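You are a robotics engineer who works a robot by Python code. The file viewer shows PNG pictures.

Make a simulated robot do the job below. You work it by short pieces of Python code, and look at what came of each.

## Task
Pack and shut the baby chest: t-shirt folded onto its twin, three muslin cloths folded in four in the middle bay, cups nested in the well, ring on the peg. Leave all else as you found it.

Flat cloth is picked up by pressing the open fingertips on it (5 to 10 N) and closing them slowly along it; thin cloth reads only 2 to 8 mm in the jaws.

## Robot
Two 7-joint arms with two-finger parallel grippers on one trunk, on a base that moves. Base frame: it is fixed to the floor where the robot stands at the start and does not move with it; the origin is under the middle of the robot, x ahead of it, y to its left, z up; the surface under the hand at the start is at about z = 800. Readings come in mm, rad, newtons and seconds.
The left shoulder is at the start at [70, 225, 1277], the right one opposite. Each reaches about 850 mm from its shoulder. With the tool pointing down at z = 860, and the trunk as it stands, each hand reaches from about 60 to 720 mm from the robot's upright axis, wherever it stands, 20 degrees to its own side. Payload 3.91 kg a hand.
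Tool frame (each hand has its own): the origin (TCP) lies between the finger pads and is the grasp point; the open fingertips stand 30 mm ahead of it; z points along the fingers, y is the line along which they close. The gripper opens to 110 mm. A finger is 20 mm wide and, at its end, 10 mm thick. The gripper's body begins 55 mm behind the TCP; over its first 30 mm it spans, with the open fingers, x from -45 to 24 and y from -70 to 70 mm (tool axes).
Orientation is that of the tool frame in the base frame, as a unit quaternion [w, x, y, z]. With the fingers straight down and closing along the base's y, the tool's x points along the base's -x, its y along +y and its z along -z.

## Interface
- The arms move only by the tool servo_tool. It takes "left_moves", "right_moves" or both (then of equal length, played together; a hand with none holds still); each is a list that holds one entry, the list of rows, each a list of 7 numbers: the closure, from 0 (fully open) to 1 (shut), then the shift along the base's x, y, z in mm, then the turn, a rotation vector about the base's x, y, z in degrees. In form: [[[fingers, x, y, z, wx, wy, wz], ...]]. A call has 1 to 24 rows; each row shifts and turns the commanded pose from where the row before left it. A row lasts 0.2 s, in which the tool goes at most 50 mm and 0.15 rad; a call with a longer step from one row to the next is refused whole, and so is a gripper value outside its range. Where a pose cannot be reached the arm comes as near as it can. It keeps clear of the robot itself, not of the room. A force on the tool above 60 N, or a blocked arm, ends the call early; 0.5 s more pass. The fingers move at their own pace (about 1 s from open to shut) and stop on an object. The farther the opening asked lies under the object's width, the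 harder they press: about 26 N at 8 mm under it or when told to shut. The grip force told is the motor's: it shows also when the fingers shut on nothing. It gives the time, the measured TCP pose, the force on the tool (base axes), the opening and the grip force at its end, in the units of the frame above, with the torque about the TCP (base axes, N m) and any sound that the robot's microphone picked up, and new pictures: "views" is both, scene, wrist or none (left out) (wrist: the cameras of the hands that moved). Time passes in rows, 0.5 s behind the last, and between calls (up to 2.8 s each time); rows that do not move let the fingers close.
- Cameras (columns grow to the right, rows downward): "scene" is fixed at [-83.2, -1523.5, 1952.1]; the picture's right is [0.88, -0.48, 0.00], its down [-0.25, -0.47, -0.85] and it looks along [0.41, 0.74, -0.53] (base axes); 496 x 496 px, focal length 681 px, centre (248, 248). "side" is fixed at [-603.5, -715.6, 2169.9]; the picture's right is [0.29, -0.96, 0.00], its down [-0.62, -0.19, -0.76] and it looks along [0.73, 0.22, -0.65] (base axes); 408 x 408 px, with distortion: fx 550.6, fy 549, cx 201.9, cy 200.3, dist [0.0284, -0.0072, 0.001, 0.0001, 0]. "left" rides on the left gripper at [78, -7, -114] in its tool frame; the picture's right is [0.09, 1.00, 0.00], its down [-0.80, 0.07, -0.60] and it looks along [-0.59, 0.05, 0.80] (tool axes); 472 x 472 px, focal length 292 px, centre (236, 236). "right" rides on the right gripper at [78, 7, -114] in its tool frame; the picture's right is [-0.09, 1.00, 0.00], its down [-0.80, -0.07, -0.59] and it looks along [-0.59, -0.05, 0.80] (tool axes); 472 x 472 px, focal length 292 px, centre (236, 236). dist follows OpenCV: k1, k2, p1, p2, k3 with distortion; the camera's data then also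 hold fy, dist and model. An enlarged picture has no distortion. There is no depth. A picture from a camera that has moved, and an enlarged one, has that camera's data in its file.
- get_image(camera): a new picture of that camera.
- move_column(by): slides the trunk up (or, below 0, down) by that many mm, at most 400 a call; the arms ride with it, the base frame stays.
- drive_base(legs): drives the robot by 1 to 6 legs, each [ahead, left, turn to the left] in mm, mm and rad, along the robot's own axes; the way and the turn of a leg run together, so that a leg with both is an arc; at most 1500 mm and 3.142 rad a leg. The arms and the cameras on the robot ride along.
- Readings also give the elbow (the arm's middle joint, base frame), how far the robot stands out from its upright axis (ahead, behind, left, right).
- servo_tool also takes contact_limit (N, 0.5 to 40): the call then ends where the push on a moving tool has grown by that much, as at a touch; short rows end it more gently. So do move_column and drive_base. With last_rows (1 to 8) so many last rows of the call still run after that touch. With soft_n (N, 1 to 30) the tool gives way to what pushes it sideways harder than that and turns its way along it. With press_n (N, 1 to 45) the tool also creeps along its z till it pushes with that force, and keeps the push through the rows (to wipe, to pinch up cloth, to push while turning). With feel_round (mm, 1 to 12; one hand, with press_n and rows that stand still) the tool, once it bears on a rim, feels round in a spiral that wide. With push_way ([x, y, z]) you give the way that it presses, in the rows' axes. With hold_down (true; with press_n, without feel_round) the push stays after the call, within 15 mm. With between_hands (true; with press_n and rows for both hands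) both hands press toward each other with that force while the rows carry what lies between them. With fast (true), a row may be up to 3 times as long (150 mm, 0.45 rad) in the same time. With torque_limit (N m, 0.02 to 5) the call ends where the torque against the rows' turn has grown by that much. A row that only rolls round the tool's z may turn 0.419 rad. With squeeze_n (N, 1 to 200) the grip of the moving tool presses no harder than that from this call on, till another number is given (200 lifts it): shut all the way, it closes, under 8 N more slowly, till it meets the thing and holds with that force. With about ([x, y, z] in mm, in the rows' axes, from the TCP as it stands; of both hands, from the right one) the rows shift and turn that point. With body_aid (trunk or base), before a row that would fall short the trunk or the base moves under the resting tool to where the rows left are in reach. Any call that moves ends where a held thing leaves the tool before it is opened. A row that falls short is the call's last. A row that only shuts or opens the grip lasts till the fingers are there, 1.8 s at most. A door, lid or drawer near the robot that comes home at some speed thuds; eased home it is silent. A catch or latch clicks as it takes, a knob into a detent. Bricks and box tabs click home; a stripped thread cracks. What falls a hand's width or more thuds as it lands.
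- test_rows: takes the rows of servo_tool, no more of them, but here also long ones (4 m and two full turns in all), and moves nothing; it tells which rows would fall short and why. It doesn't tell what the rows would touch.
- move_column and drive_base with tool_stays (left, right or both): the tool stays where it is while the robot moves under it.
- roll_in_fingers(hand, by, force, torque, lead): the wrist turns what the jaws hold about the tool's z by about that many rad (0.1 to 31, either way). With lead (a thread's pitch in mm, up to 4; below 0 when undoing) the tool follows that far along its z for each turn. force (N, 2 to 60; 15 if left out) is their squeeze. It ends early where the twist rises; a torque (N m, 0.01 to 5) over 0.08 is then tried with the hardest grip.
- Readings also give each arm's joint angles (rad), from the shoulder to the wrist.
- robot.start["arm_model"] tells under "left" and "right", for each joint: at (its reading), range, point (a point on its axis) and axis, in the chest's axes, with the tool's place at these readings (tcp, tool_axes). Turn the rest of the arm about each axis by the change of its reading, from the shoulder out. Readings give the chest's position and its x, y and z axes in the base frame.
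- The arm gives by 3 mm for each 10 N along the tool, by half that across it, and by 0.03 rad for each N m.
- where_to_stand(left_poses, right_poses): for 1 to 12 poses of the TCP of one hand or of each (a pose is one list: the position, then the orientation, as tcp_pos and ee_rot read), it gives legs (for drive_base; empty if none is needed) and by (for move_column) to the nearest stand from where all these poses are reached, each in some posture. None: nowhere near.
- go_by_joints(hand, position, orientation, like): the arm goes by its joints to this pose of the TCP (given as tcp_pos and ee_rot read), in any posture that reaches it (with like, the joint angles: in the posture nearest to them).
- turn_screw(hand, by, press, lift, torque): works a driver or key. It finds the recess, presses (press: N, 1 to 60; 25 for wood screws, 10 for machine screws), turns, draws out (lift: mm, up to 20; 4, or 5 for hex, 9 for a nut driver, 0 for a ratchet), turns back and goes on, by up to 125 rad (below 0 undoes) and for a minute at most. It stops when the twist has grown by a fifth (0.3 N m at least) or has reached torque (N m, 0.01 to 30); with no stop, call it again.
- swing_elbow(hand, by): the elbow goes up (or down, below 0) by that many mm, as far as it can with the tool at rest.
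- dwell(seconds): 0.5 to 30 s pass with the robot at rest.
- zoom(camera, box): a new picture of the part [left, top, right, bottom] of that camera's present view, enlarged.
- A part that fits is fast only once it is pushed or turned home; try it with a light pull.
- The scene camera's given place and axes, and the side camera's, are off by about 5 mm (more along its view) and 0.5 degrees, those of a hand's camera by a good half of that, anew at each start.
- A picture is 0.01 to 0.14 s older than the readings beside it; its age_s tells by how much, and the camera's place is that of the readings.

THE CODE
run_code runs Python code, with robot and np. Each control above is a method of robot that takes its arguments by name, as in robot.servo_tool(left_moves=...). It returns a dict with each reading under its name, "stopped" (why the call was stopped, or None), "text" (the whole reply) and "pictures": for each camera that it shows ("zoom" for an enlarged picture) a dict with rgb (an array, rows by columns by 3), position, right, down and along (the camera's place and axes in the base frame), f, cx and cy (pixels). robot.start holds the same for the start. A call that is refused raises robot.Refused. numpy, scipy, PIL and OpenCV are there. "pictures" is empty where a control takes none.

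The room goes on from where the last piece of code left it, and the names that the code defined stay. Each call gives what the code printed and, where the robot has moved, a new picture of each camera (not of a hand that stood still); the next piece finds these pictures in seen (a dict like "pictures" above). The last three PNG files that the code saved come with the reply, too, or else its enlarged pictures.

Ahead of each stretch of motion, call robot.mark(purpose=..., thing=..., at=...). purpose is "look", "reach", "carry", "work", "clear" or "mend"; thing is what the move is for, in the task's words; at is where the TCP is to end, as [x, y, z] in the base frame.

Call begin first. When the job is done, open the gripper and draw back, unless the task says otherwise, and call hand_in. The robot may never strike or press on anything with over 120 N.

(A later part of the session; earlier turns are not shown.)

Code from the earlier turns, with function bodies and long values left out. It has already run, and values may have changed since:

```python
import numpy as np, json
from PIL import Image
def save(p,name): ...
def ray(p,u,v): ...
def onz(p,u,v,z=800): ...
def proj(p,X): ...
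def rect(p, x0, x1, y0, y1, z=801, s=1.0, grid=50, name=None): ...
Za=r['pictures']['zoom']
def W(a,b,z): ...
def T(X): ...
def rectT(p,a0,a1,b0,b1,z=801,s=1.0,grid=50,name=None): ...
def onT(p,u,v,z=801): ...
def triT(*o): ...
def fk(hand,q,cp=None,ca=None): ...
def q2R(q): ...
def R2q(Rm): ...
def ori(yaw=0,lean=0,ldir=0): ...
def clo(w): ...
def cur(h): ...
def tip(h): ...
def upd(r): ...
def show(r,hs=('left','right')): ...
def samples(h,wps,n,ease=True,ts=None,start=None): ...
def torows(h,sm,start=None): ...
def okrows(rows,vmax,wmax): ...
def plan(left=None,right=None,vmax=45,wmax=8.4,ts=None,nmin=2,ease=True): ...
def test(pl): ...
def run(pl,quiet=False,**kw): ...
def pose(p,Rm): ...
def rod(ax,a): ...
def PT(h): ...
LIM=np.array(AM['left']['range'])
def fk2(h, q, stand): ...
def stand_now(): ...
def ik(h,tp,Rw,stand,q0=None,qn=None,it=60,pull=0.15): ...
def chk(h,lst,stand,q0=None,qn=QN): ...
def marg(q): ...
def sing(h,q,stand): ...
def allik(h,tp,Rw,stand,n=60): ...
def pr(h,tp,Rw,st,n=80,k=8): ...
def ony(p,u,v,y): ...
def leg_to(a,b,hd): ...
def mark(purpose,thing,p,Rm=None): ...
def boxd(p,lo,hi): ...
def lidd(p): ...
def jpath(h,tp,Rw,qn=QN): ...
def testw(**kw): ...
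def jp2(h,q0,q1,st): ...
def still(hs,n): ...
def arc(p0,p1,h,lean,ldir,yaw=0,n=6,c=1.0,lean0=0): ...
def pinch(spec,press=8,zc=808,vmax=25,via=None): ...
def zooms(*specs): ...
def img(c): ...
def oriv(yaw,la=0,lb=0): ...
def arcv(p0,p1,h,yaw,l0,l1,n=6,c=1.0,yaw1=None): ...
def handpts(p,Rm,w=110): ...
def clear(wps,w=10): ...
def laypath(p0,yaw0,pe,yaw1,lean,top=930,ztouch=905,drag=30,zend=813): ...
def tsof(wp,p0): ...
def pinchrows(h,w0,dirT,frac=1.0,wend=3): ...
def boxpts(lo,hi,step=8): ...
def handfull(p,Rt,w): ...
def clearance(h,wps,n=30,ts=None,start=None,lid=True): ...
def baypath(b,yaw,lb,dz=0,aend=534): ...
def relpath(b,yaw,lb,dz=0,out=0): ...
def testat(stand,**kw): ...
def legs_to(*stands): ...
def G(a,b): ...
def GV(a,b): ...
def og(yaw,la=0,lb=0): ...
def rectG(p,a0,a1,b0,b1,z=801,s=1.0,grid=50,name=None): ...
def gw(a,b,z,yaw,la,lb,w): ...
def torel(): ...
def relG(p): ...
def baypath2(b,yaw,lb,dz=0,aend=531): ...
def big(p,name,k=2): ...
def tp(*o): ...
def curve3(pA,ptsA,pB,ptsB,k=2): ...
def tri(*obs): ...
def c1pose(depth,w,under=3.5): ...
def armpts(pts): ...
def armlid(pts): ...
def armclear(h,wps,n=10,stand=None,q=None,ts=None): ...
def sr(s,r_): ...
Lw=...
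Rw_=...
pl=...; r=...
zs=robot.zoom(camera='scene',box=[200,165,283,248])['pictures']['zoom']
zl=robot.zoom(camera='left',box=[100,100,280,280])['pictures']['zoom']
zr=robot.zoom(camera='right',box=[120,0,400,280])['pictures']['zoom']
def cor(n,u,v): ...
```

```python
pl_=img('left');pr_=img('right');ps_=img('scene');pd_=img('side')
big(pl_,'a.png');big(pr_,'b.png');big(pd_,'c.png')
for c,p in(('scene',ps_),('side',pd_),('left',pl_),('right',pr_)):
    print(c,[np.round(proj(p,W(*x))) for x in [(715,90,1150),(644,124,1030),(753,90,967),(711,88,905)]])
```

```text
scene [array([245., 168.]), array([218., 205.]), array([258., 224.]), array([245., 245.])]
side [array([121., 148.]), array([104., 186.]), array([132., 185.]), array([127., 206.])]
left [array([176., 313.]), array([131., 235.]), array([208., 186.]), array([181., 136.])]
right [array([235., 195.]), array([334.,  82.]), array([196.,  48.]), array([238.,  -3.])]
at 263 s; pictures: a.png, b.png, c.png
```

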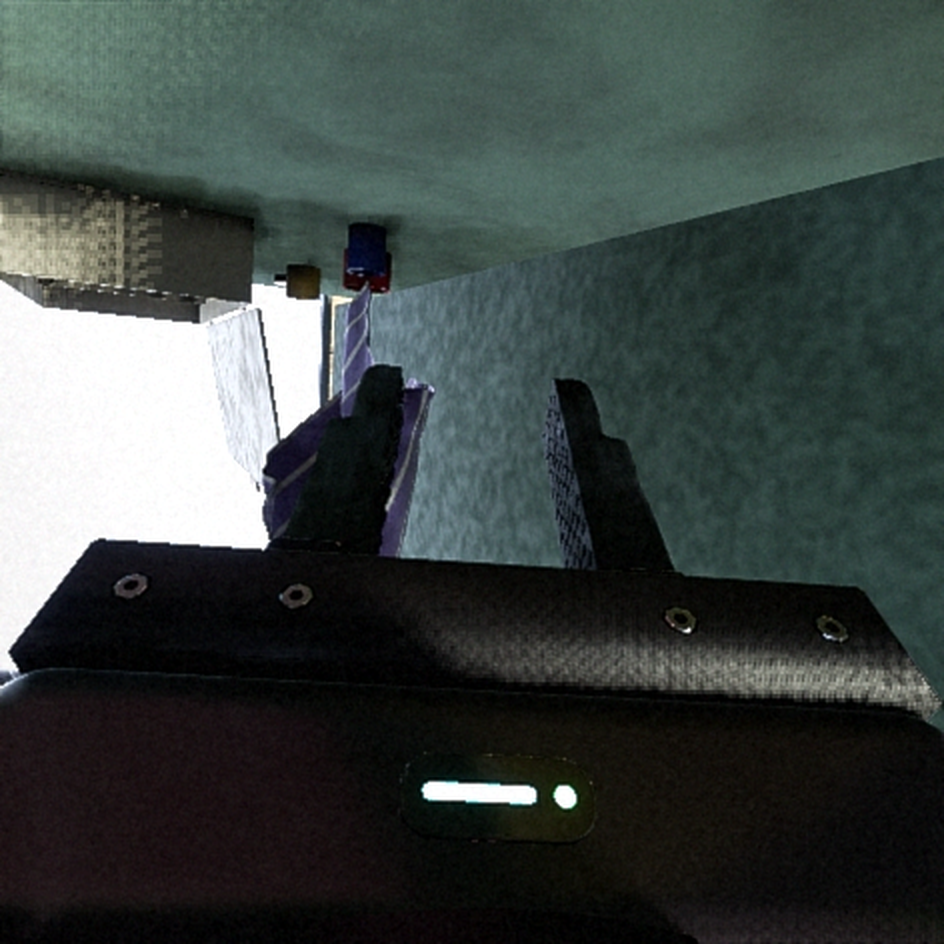

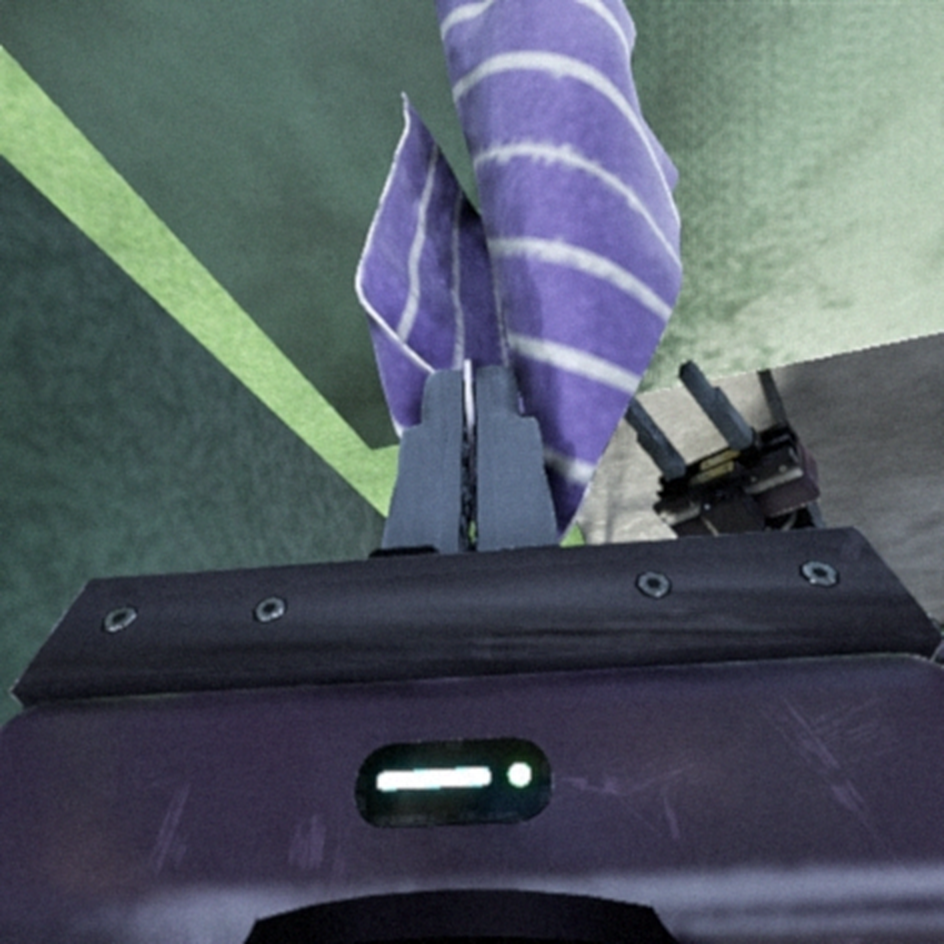

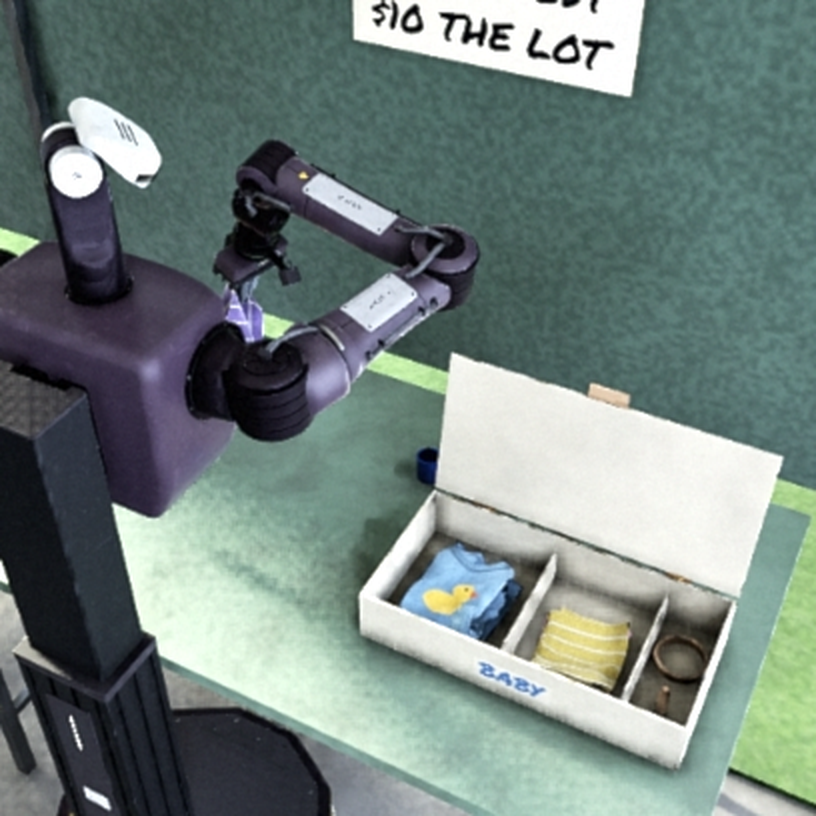

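```python
pics={k:v for k,v in globals().items() if isinstance(v,dict) and 'rgb' in v}
print([(k,v['rgb'].shape[0],round(v['f'])) for k,v in pics.items()])
ks=[k for k in pics if k not in('pl_','pr_','ps_','pd_')]
n=len(ks);c=8;r_=int(np.ceil(n/c))
from PIL import ImageDraw
M=Image.new('RGB',(c*200,r_*200))
for i,k in enumerate(ks):
    im=Image.fromarray(np.asarray(pics[k]['rgb']).astype(np.uint8)).resize((200,200));d=ImageDraw.Draw(im);d.rectangle((0,0,50,12),fill='black');d.text((2,0),k,fill='yellow');M.paste(im,((i%c)*200,(i//c)*200))
M.save('a.png')
```

```text
[('v', 408, 551), ('Z1', 496, 1300), ('Z2', 496, 1252), ('Z3', 408, 945), ('Z4', 472, 584), ('Z5', 472, 460), ('Z6', 472, 530), ('L', 472, 292), ('R', 472, 292), ('SC', 496, 681), ('SD', 408, 551), ('Z7', 496, 977), ('Z8', 408, 907), ('Z9', 496, 1352), ('Za', 496, 2816), ('Zb', 472, 1682), ('Zc', 472, 1149), ('p', 472, 292), ('Zp', 472, 1746), ('Zcup', 472, 1061), ('Zch', 472, 690), ('q', 496, 1988), ('Zs', 496, 2253), ('pl_', 472, 292), ('pr_', 472, 292), ('z0', 472, 292), ('za', 472, 862), ('sd', 408, 551), ('Zp2', 408, 3297), ('zl', 472, 766), ('zr', 472, 493), ('zs', 496, 4072), ('zs2', 408, 3297), ('Zback', 472, 1724), ('ps_', 496, 681), ('pd_', 408, 551)]
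at 263 s; pictures: a.png
```

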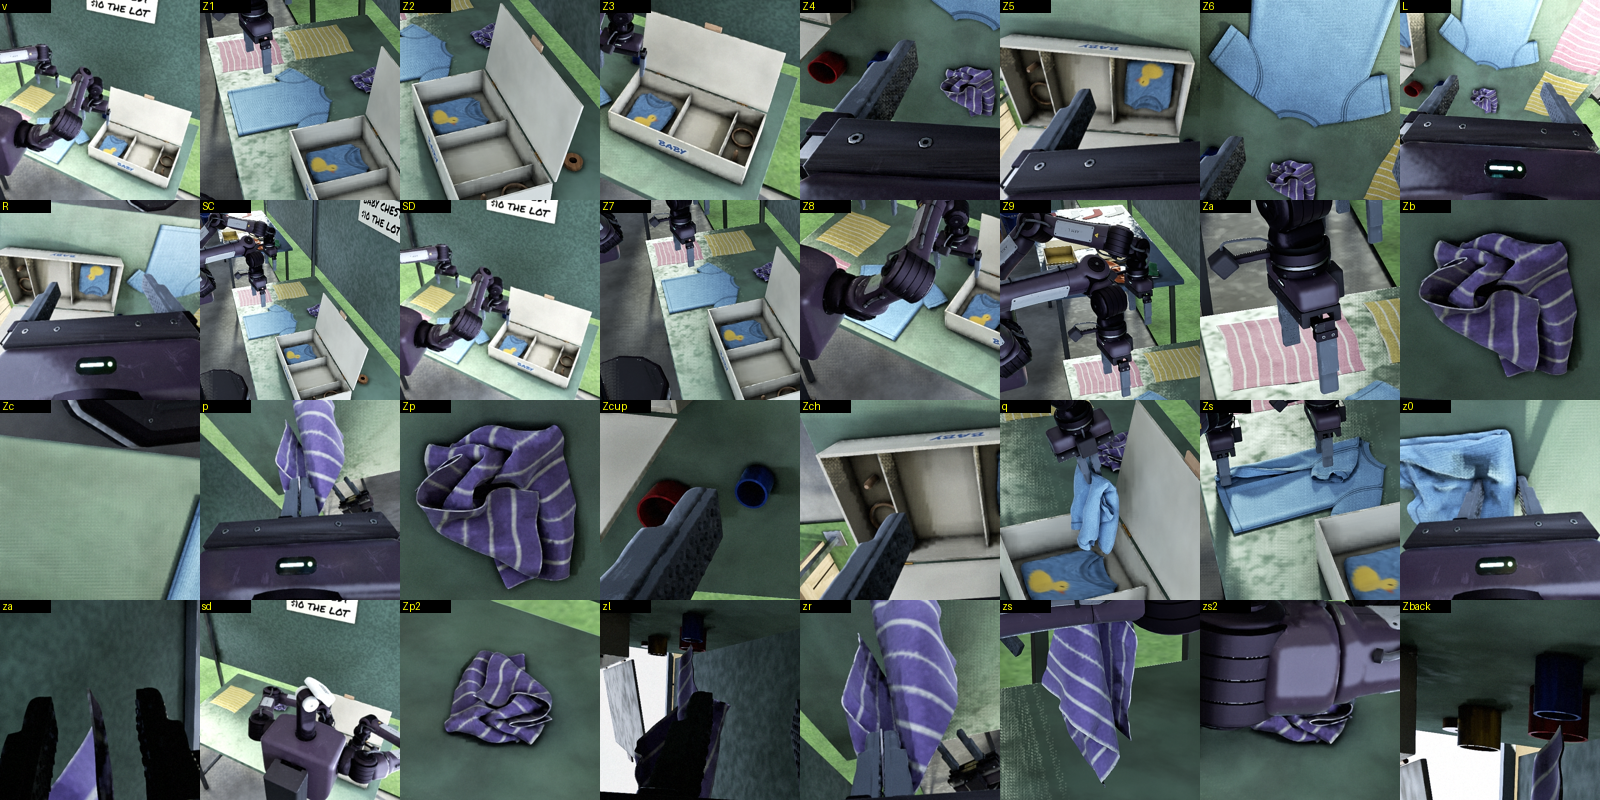

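```python
big(Za,'a.png')
zsd=robot.zoom(camera='side',box=[88,125,156,193])['pictures']['zoom'];big(zsd,'b.png')
zl2=robot.zoom(camera='left',box=[110,130,260,280])['pictures']['zoom']
def gam(p,name,g=0.45,k=2):
    a=(np.asarray(p['rgb']).astype(float)/255)**g*255
    Image.fromarray(a.astype(np.uint8)).resize((a.shape[1]*k,a.shape[0]*k),Image.LANCZOS).save(name)
gam(zl2,'c.png')
```

```text
at 263 s; pictures: a.png, b.png, c.png
```

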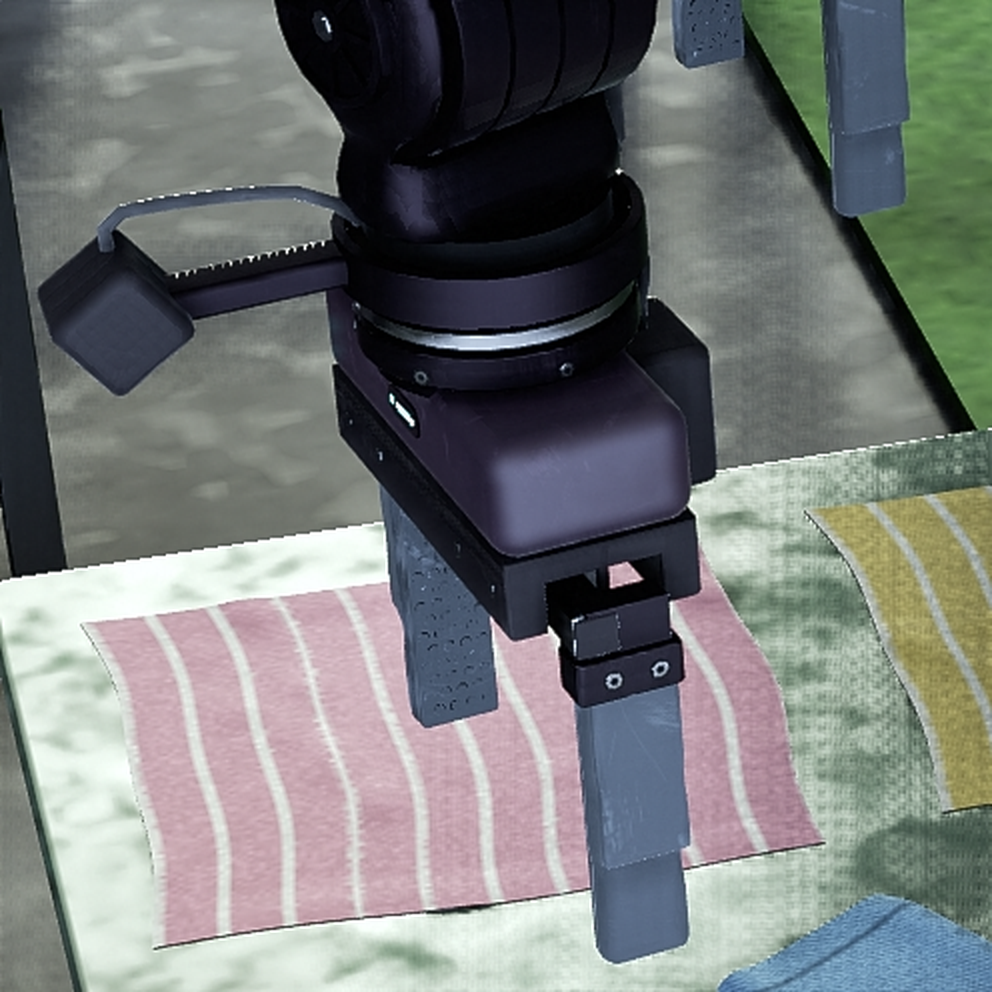

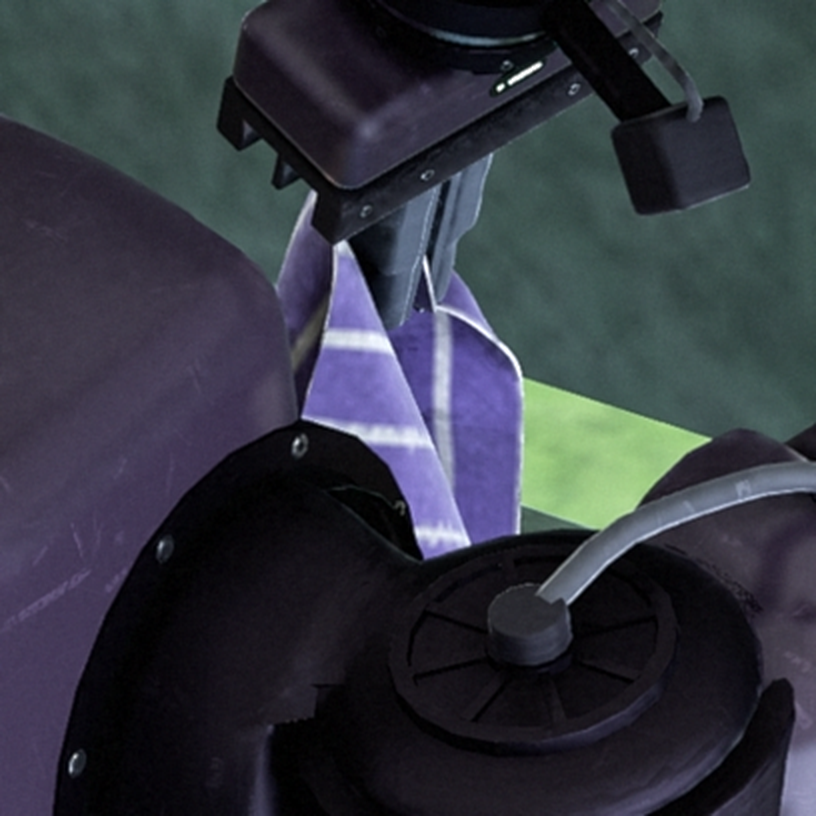

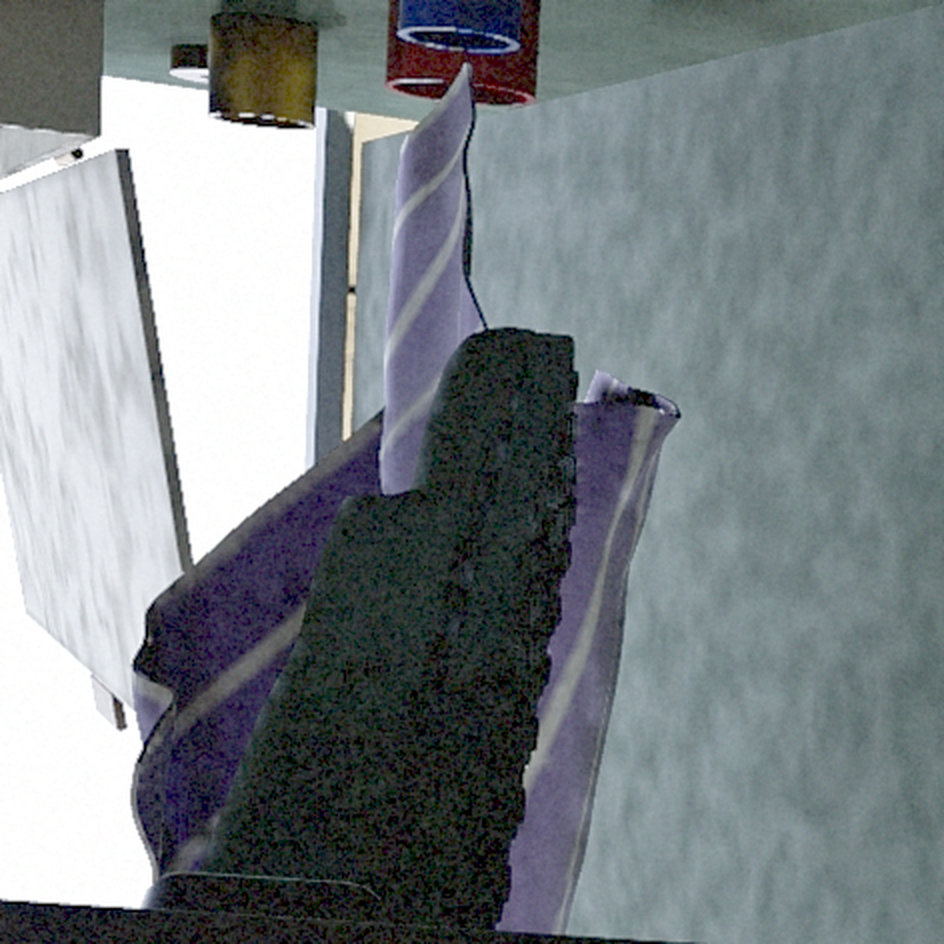

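```python
zl3=robot.zoom(camera='left',box=[120,205,180,275])['pictures']['zoom'];gam(zl3,'a.png',0.4)
zs3=robot.zoom(camera='scene',box=[208,180,253,225])['pictures']['zoom'];big(zs3,'b.png')
zr3=robot.zoom(camera='right',box=[260,0,400,200])['pictures']['zoom'];big(zr3,'c.png')
for z in (zl3,zs3,zr3,zl2,zl,zr,zs): print(z['rgb'].shape,z['f'],z['cx'],z['cy'])
```

```text
(472, 472, 3) 1970.3 815.9 209.0
(496, 496, 3) 7510.3 440.9 749.5
(472, 472, 3) 689.6 14.2 557.0
(472, 472, 3) 919.5 396.5 333.5
(472, 472, 3) 766.2 356.6 356.6
(472, 472, 3) 492.6 195.5 397.8
(496, 496, 3) 4071.8 286.8 496.0
at 263 s; pictures: a.png, b.png, c.png
```

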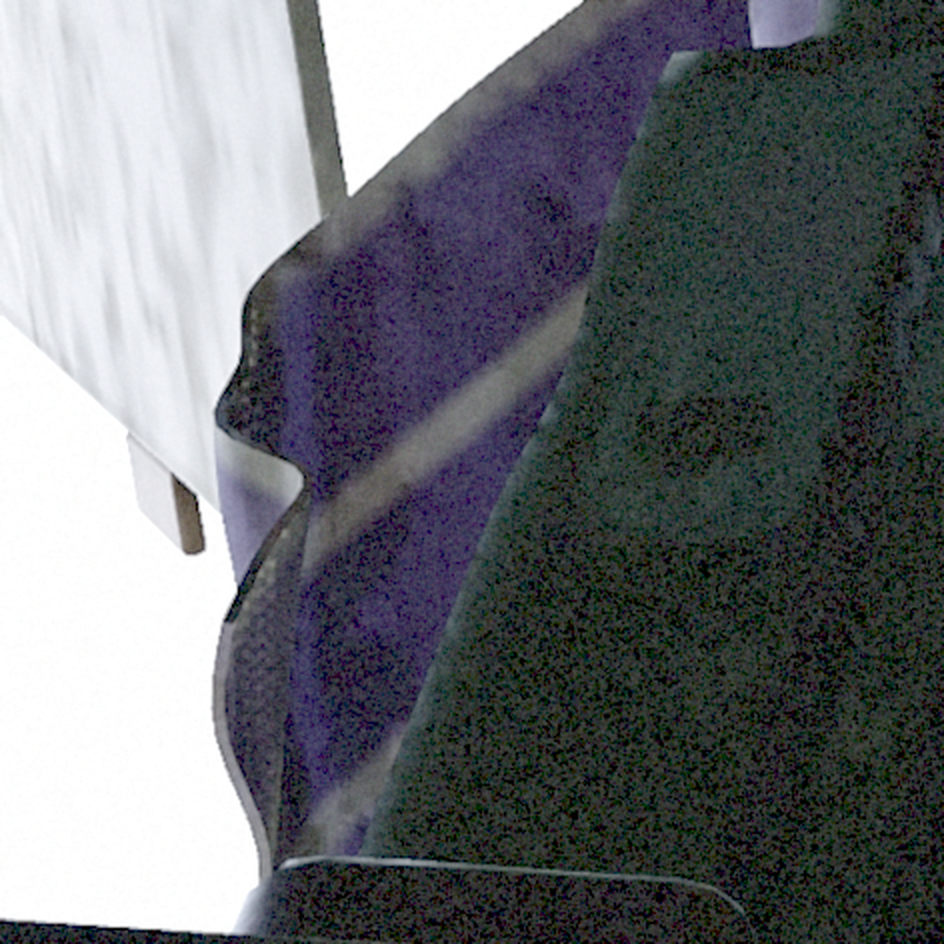

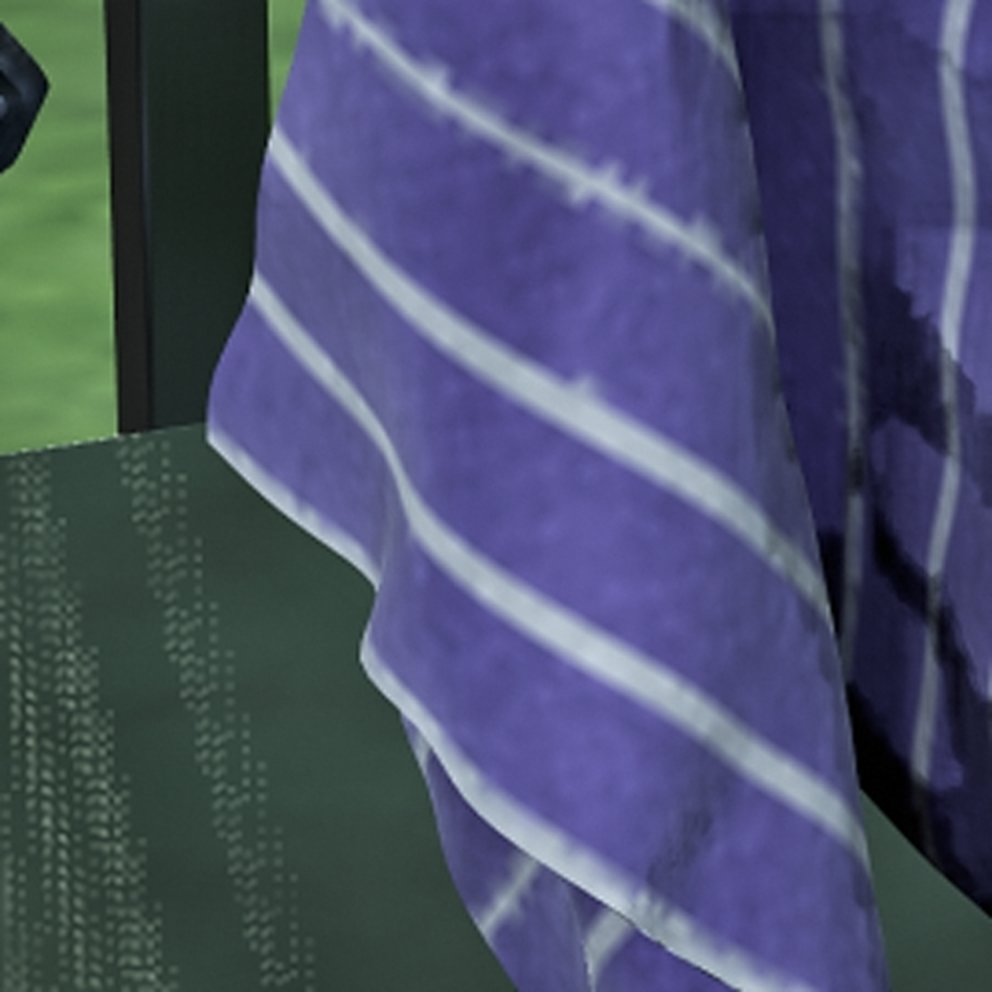

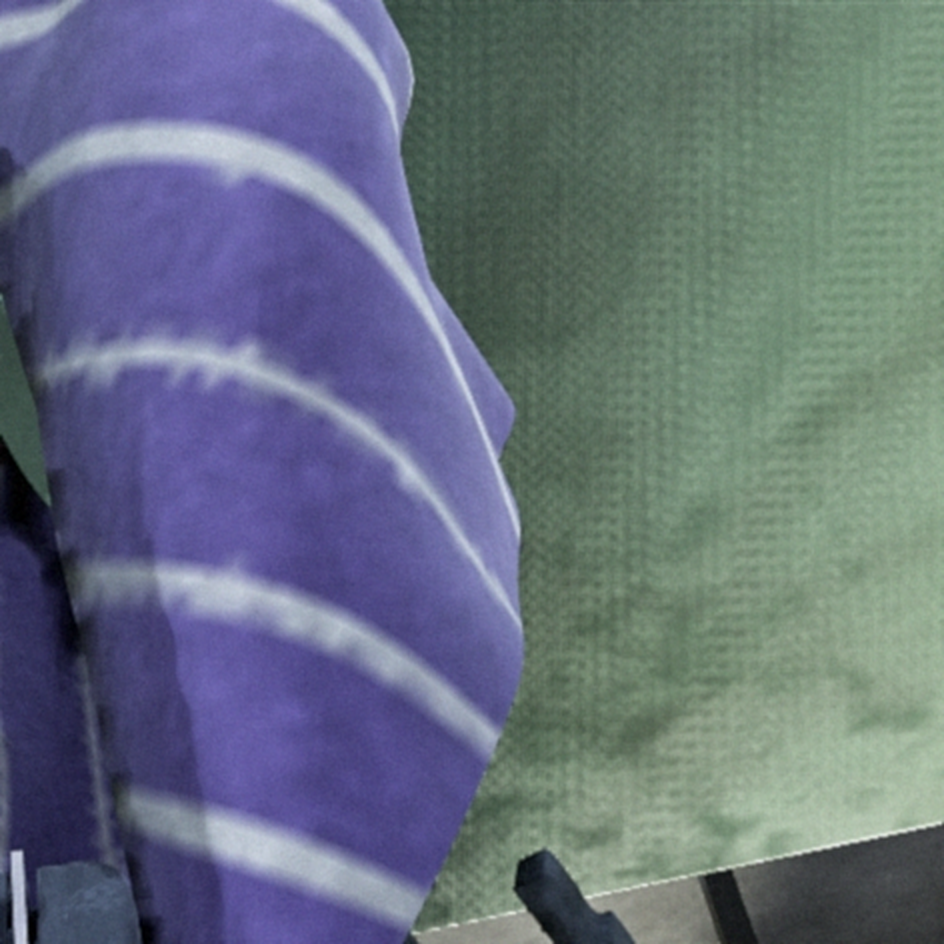

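```python
BI={'s':np.array([19,15])/2/4072,'r':-np.array([13,22])/2/920,'l':-np.array([15,28])/2/920}
def ob(n,p,u,v,k=2):
    d=BI[n]*p['f'];return (p,u/k+d[0],v/k+d[1])
def t3(*o): return triT(*[ob(*x) for x in o])
print('corner curl-base',t3(('s',zs3,209,436),('l',zl3,218,425)))
print('corner tip',t3(('s',zs3,209,436),('l',zl3,302,478)))
print('white bend',t3(('s',zs3,362,655),('l',zl3,250,295)),t3(('s',zs3,362,655),('r',zr3,413,70)),t3(('l',zl3,250,295),('r',zr3,413,70)))
print('s1 edge',t3(('s',zs3,252,280),('l',zl3,240,590)))
print('s2 edge',t3(('s',zs3,272,135),('r',zr3,520,535)),t3(('l',zl3,268,870),('r',zr3,520,535)),t3(('s',zs3,272,135),('l',zl3,268,870)))
print('s3 edge',t3(('s',zs,268,172),('r',zr3,520,620)))
print('jag2',t3(('s',zs3,583,385),('r',zr3,235,180)))
print('jag3',t3(('s',zs3,436,72),('r',zr3,408,480)))
print('r bump',t3(('s',zs3,212,395),('r',zr3,515,410)),t3(('l',zl3,220,490),('r',zr3,515,410)))
print('cam',T(zl3['position']),T(zr3['position']))
print('C1',t3(('s',zs,650,697),('r',zr,276,157)),t3(('s',zs,650,697),('l',zl2,600,372),('r',zr,276,157)))
# check biases on own fingertips
for n,p,h in(('l',pl_,'left'),('r',pr_,'right')): print(n,proj(p,W(*tip(h)))*2)
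```

```text
corner curl-base (array([ 645.3,  130.7, 1031.6]), [7.21, 7.21])
corner tip (array([ 648.7,  134.6, 1032.7]), [3.38, 3.38])
white bend (array([ 654. ,   87.5, 1023.5]), [4.24, 4.24]) (array([ 651.7,   67.3, 1038.2]), [1.16, 1.16]) (array([ 652.4,   74.1, 1022. ]), [1.09, 1.09])
s1 edge (array([ 649.7,  129.2, 1049.8]), [11.27, 11.27])
s2 edge (array([ 650.2,   98.3, 1096.1]), [0.96, 0.96]) (array([ 647.3,  120.6, 1067.3]), [0.07, 0.07]) (array([ 652.2,  119.6, 1076.2]), [9.34, 9.34])
s3 edge (array([ 654.1,   90.7, 1119.8]), [0.7, 0.7])
jag2 (array([ 675.9,   52.3, 1080.1]), [0.69, 0.69])
jag3 (array([ 663.6,   71.2, 1115.8]), [1.0, 1.0])
r bump (array([ 644.5,  108.9, 1055.2]), [0.85, 0.85]) (array([ 642.2,  123.7, 1032.7]), [0.17, 0.17])
cam [578.1 471.9 973.3] [ 670.9  -28.9 1253.6]
C1 (array([747.1,  87.8, 966.4]), [1.18, 1.18]) (array([747. ,  87.8, 966.1]), [1.02, 0.51, 1.37])
l [470.1 390.4]
r [470.4 391.9]
at 263 s; pictures: none, as the robot has not moved
```

```python
print(LIM.T, stand_now())
Rg=ori(-84,77,96);zt=T(Rg[:,2]);print(zt,T(Rg[:,0]),T(Rg[:,1]))
Pg=np.array([650,101,1035.]);Pp=Pg-60*zt;print(Pp)
Lw=[(tuple(Pg-130*zt+[5,0,-10]),ori(-80,74,100),clo(40)),(tuple(Pp),Rg,clo(40))]
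pl=plan(left=Lw,vmax=35,nmin=6);test(pl)
testw(left=Lw+[(tuple(Pg),Rg,1)])
testw(left=Lw+[(tuple(Pg),Rg,1),((700,170,1060),ori(-88,35,100),1),((775,232,1060),oriv(-90,-10,5),1),((660,232,930),oriv(-90,-15,5),1),((538,232,813),oriv(-90,-15,5),1),((490,232,815),oriv(-90,-5,5),1)],
      right=[(tuple(tip('right')),cur('right')[1],1)]*3+[((740,50,1110),oriv(85,-10,-12),1),((775,14,1060),oriv(90,-10,-10),1),((660,14,930),oriv(90,-15,-10),1),((538,14,813),oriv(90,-15,-10),1),((490,14,815),oriv(90,-5,-10),1)])
armclear('right',[((740,50,1110),oriv(85,-10,-12),1),((775,14,1060),oriv(90,-10,-10),1),((660,14,930),oriv(90,-15,-10),1),((538,14,813),oriv(90,-15,-10),1),((490,14,815),oriv(90,-5,-10),1)],n=16)
```

```text
[[-1.2 -0.4 -2.6  0.  -1.5 -2.  -3. ]
 [ 3.   2.6  2.6  2.5  1.5  2.   3. ]] (np.float64(292.8771746855072), np.float64(22.590496856750203), np.float64(-0.6997192099202284), 1328.4)
[ 0.1 -1.  -0.2] [-0.   0.2 -1. ] [1.  0.1 0. ]
[ 643.9  159.1 1048.5]
8 rows: every row is in reach
every row is in reach
every row is in reach
right arm-lid [191, 206, 210, 206, 198, 186, 173, 160, 142, 122, 100, 80, 68, 63, 65, 69] [1.07, 0.34, -2.09, 2.06, -0.92, -0.82, 1.51]
at 263 s; pictures: scene, side
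```

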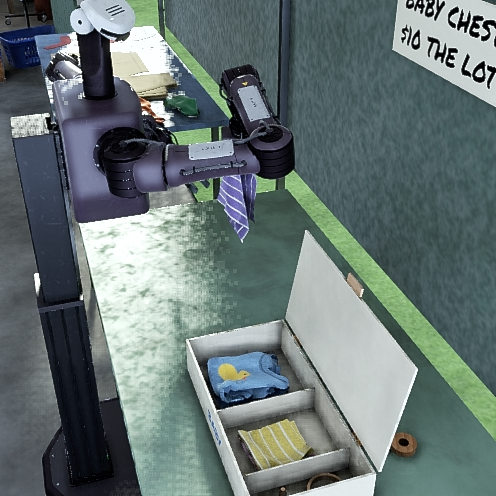

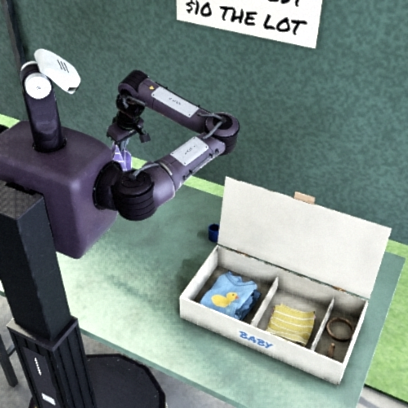

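```python
mark('reach','second corner of the purple muslin cloth',Pg,Rg)
r=run(pl)
zl4=robot.zoom(camera='left',box=[150,100,320,270])['pictures']['zoom'];gam(zl4,'a.png',0.6)
zs4=robot.zoom(camera='scene',box=[190,170,273,253])['pictures']['zoom'];big(zs4,'b.png')
zr4=robot.zoom(camera='right',box=[270,0,470,200])['pictures']['zoom'];big(zr4,'c.png')
for n,p in(('l',zl4),('s',zs4),('r',zr4)):
    print(n,[np.round((proj(p,W(*x))-BI[n]*p['f'])*2) for x in [(647,133,1028),tuple(tip('left')),tuple(Pg)]])
```

```text
t 265.5 stopped None
left tip [ 644.2  158.2 1048.8] F [ 0.1  0.3 -0.9] w 39.8 gf 0.0 q [1.41, 1.56, -2.11, 2.11, -0.14, 0.78, 0.77] elb [ 388.3  543.9 1315. ]
["left joints allow a turn about the tool's z of: [3.665, -2.094]"]
l [array([502., 307.]), array([486., 553.]), array([489., 331.])]
s [array([317., 390.]), array([274., 268.]), array([367., 423.])]
r [array([296., 451.]), array([343., 638.]), array([266., 300.])]
at 266 s; pictures: scene, left, side, a.png, b.png, c.png
```

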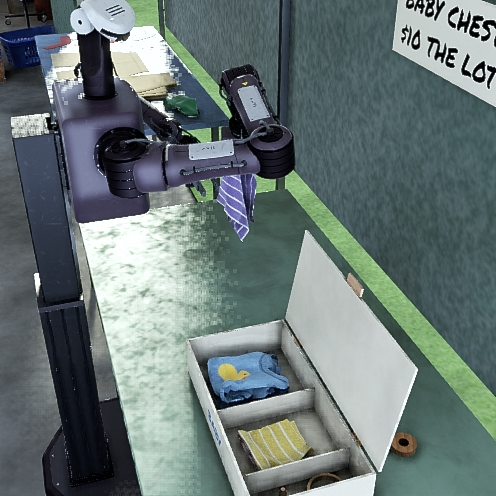

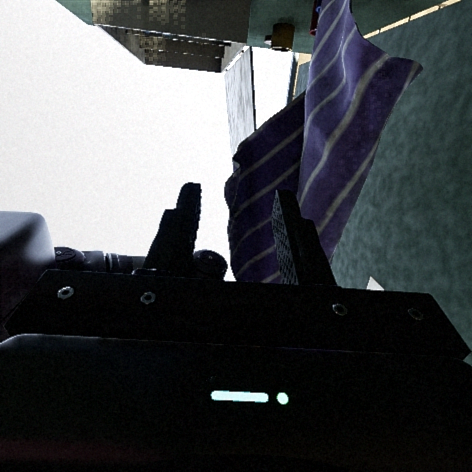

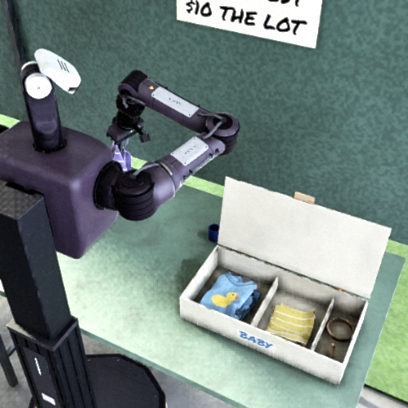

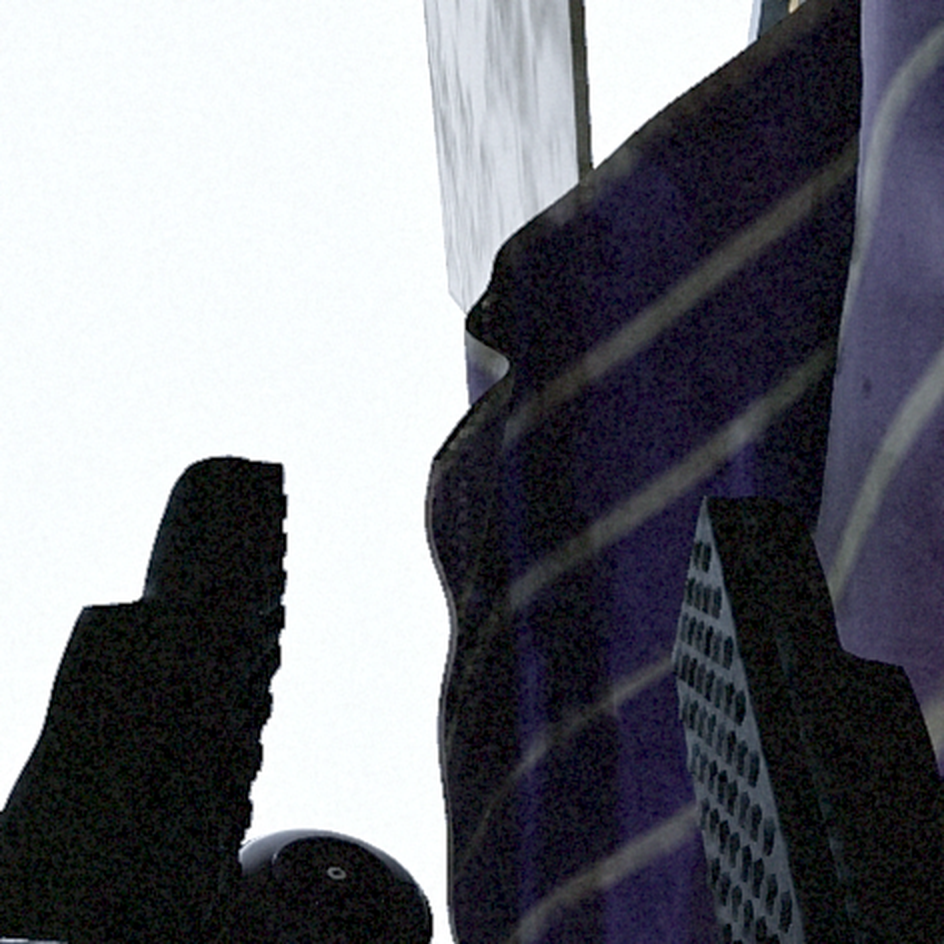

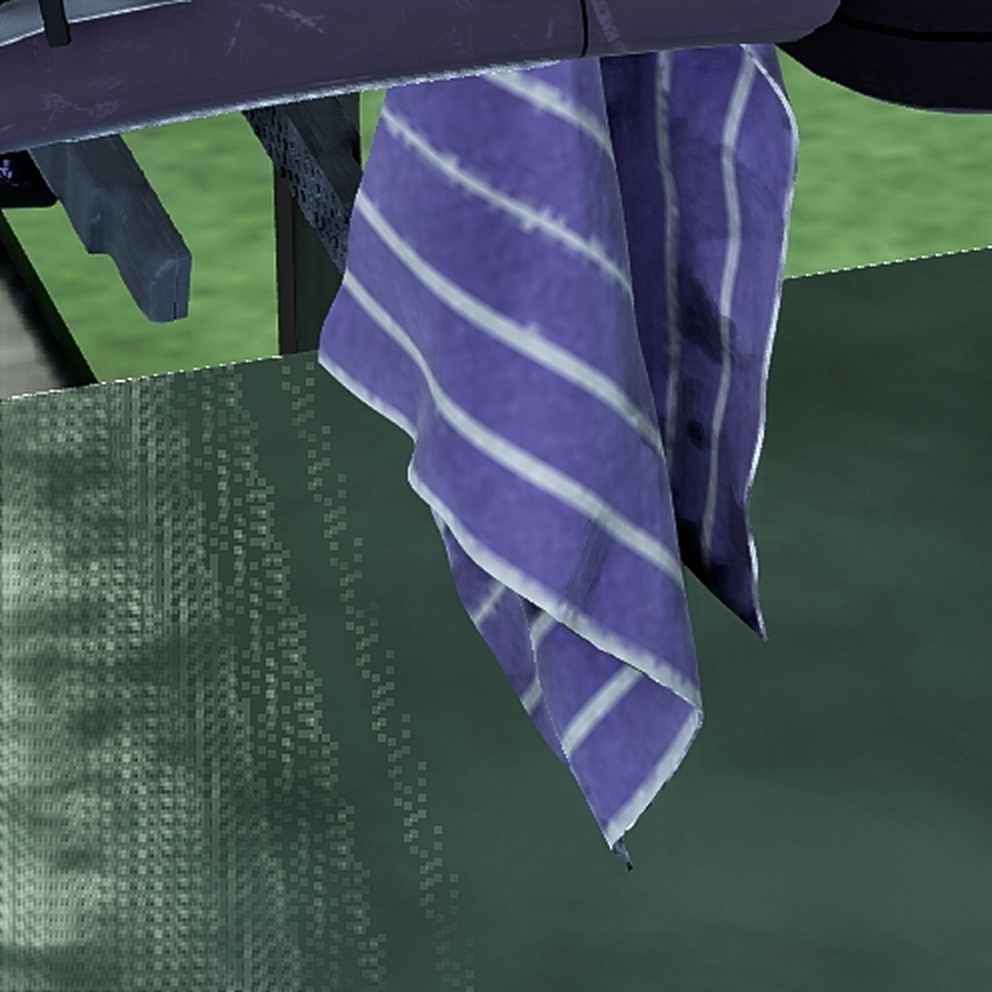

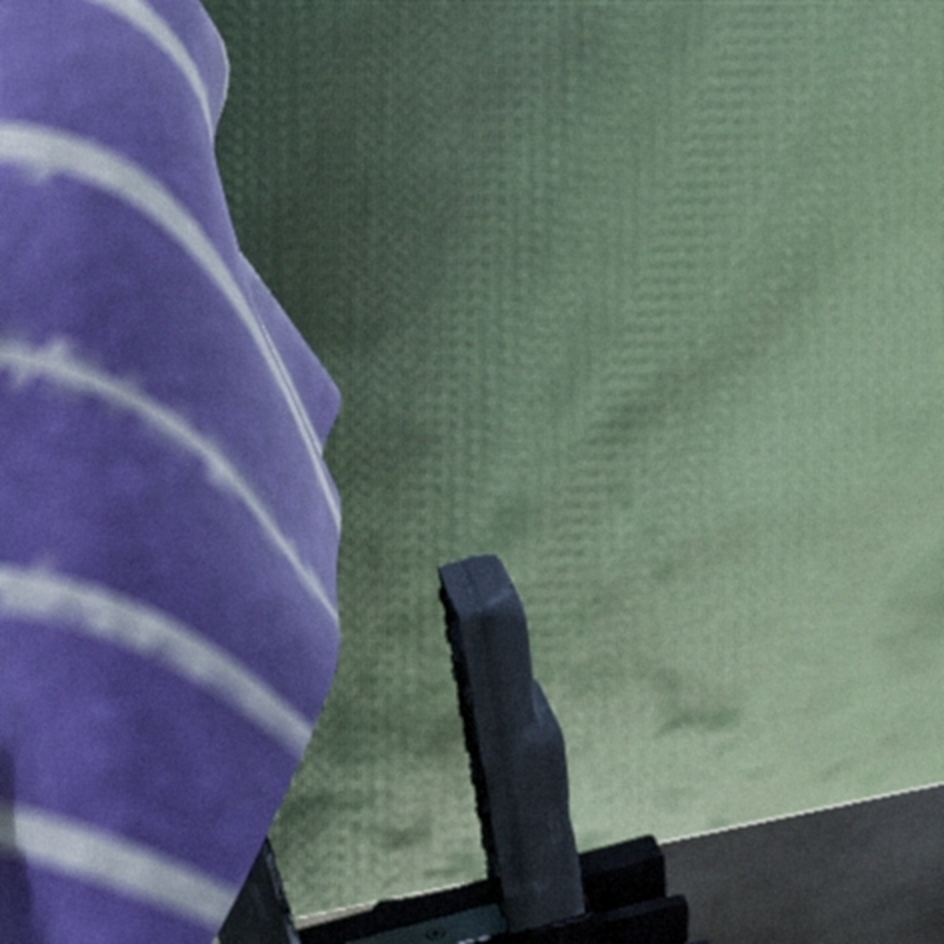

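```python
print('tip',t3(('l',zl4,509,368),('l',zl3,302,478)),t3(('l',zl4,509,368),('s',zs4,319,358)),t3(('l',zl4,509,368),('l',zl3,302,478),('s',zs4,319,358)))
print('curl',t3(('l',zl4,467,330),('l',zl3,218,425)),t3(('l',zl4,467,340),('r',zr4,340,400)))
print('bend',t3(('l',zl4,500,248),('l',zl3,250,295)),t3(('l',zl4,500,248),('r',zr4,229,70)))
print('s1',t3(('l',zl4,437,462),('l',zl3,230,620)),t3(('l',zl4,437,462),('s',zs4,345,272)))
print('s2',t3(('l',zl4,450,660),('r',zr4,340,530)))
```

```text
tip (array([ 654.3,   95. , 1038.5]), [1.91, 1.91]) (array([ 648.3,  136.1, 1034.3]), [0.48, 0.48]) (array([ 647.7,  136.5, 1032.6]), [1.29, 3.24, 2.05])
curl (array([ 651.8,   66.1, 1037.9]), [1.95, 1.95]) (array([ 642.4,  122.6, 1033.3]), [2.33, 2.33])
bend (array([ 661.5,   26.9, 1029.5]), [1.99, 1.99]) (array([ 652.7,   72.1, 1027.2]), [1.65, 1.65])
s1 (array([ 640. ,  141.8, 1042. ]), [1.53, 1.53]) (array([ 647.7,  126.1, 1054.1]), [8.98, 8.98])
s2 (array([ 647. ,  113.6, 1075.7]), [0.01, 0.01])
at 266 s; pictures: none, as the robot has not moved
```

```python
Rg=ori(-85,81,95);Pg=np.array([648,99,1041.])
mark('reach','second corner of the purple muslin cloth',Pg,Rg)
pl=plan(left=[(tuple(Pg),Rg,clo(38))],vmax=18,nmin=4);t=test(pl)
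pl['left']+=[[clo(20),0,0,0,0,0,0],[1,0,0,0,0,0,0],[1,0,0,0,0,0,0]]
r=run(pl)
zr4=robot.zoom(camera='right',box=[270,0,470,200])['pictures']['zoom'];big(zr4,'c.png')
zs4=robot.zoom(camera='scene',box=[190,170,273,253])['pictures']['zoom'];big(zs4,'b.png')
```

```text
5 rows: every row is in reach
t 268.3 stopped None
left tip [ 648.2  100.1 1041.5] F [ 0.5  1.9 -1.3] w 1.4 gf 26.3 q [1.29, 1.37, -2.12, 2.1, 0.09, 0.68, 0.84] elb [ 440.8  533.7 1298. ]
["left joints allow a turn about the tool's z of: [3.84, -2.094]"]
at 268 s; pictures: scene, left, side, c.png, b.png
```

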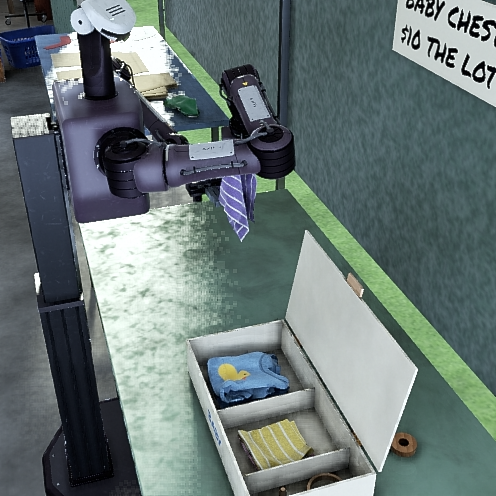

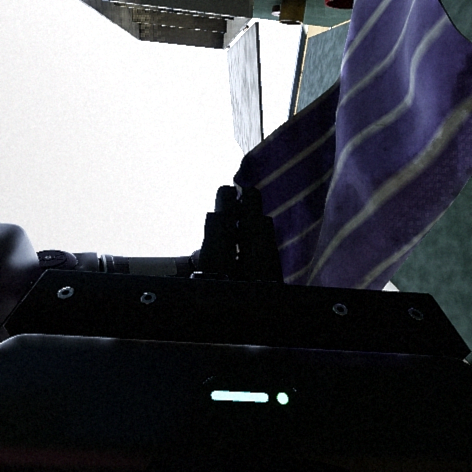

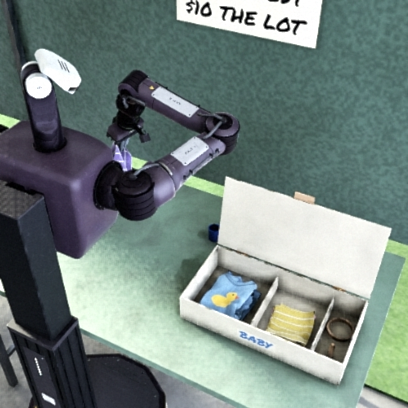

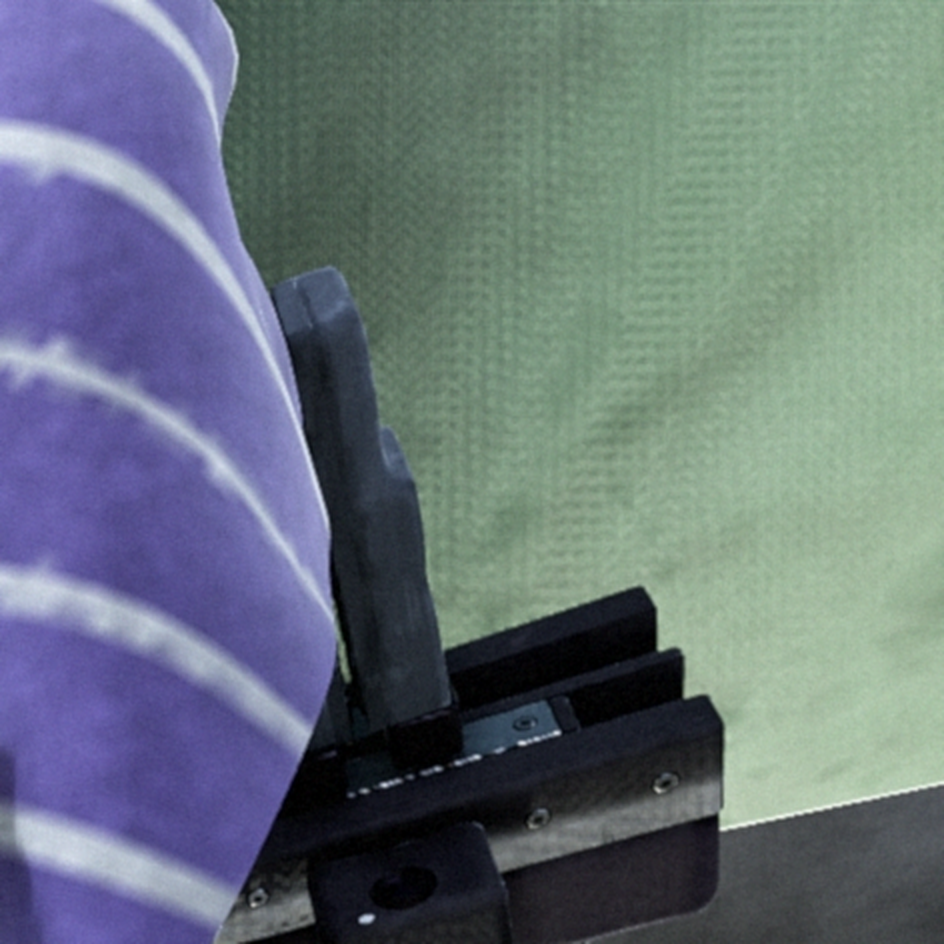

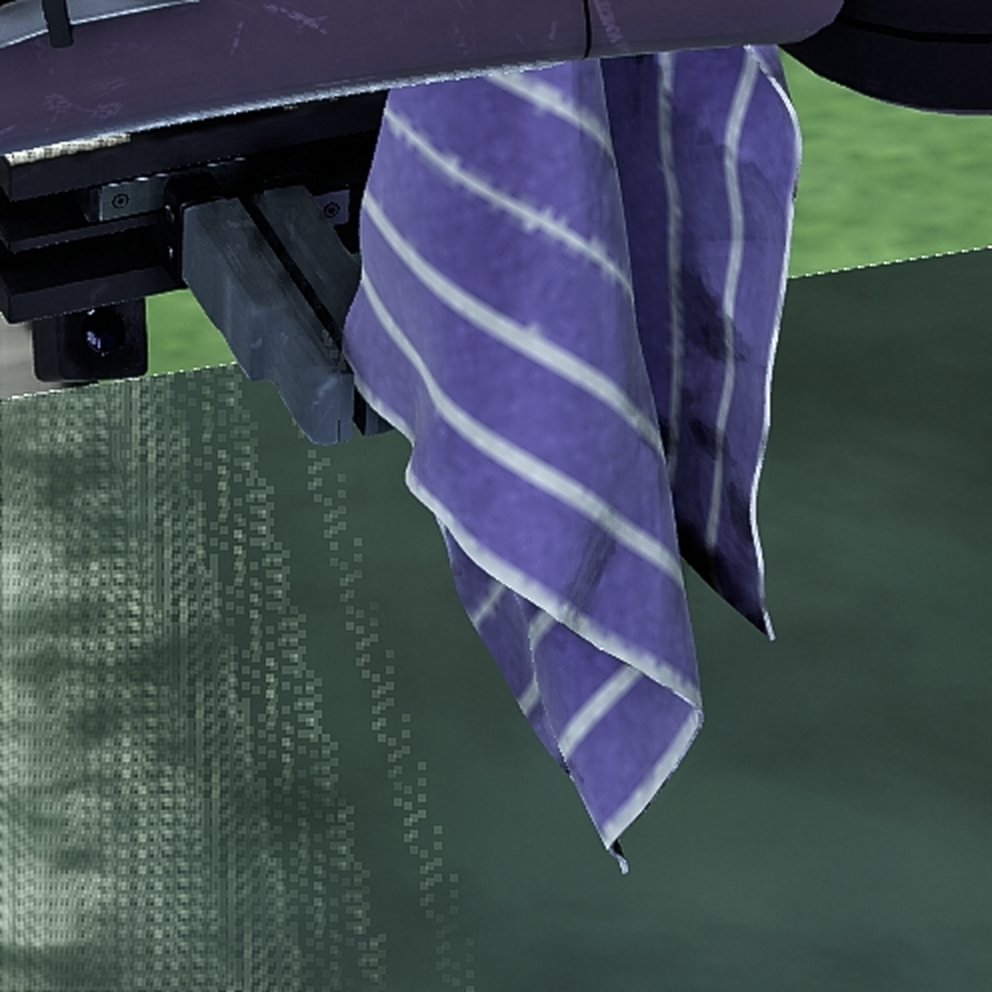

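```python
z=robot.zoom(camera='scene',box=[205,185,235,215])['pictures']['zoom'];gam(z,'a.png',0.7)
z2=robot.zoom(camera='left',box=[200,150,280,260])['pictures']['zoom'];gam(z2,'b.png',0.4)
z3=robot.zoom(camera='right',box=[300,40,380,140])['pictures']['zoom'];gam(z3,'c.png',0.7)
```

```text
at 268 s; pictures: a.png, b.png, c.png
```

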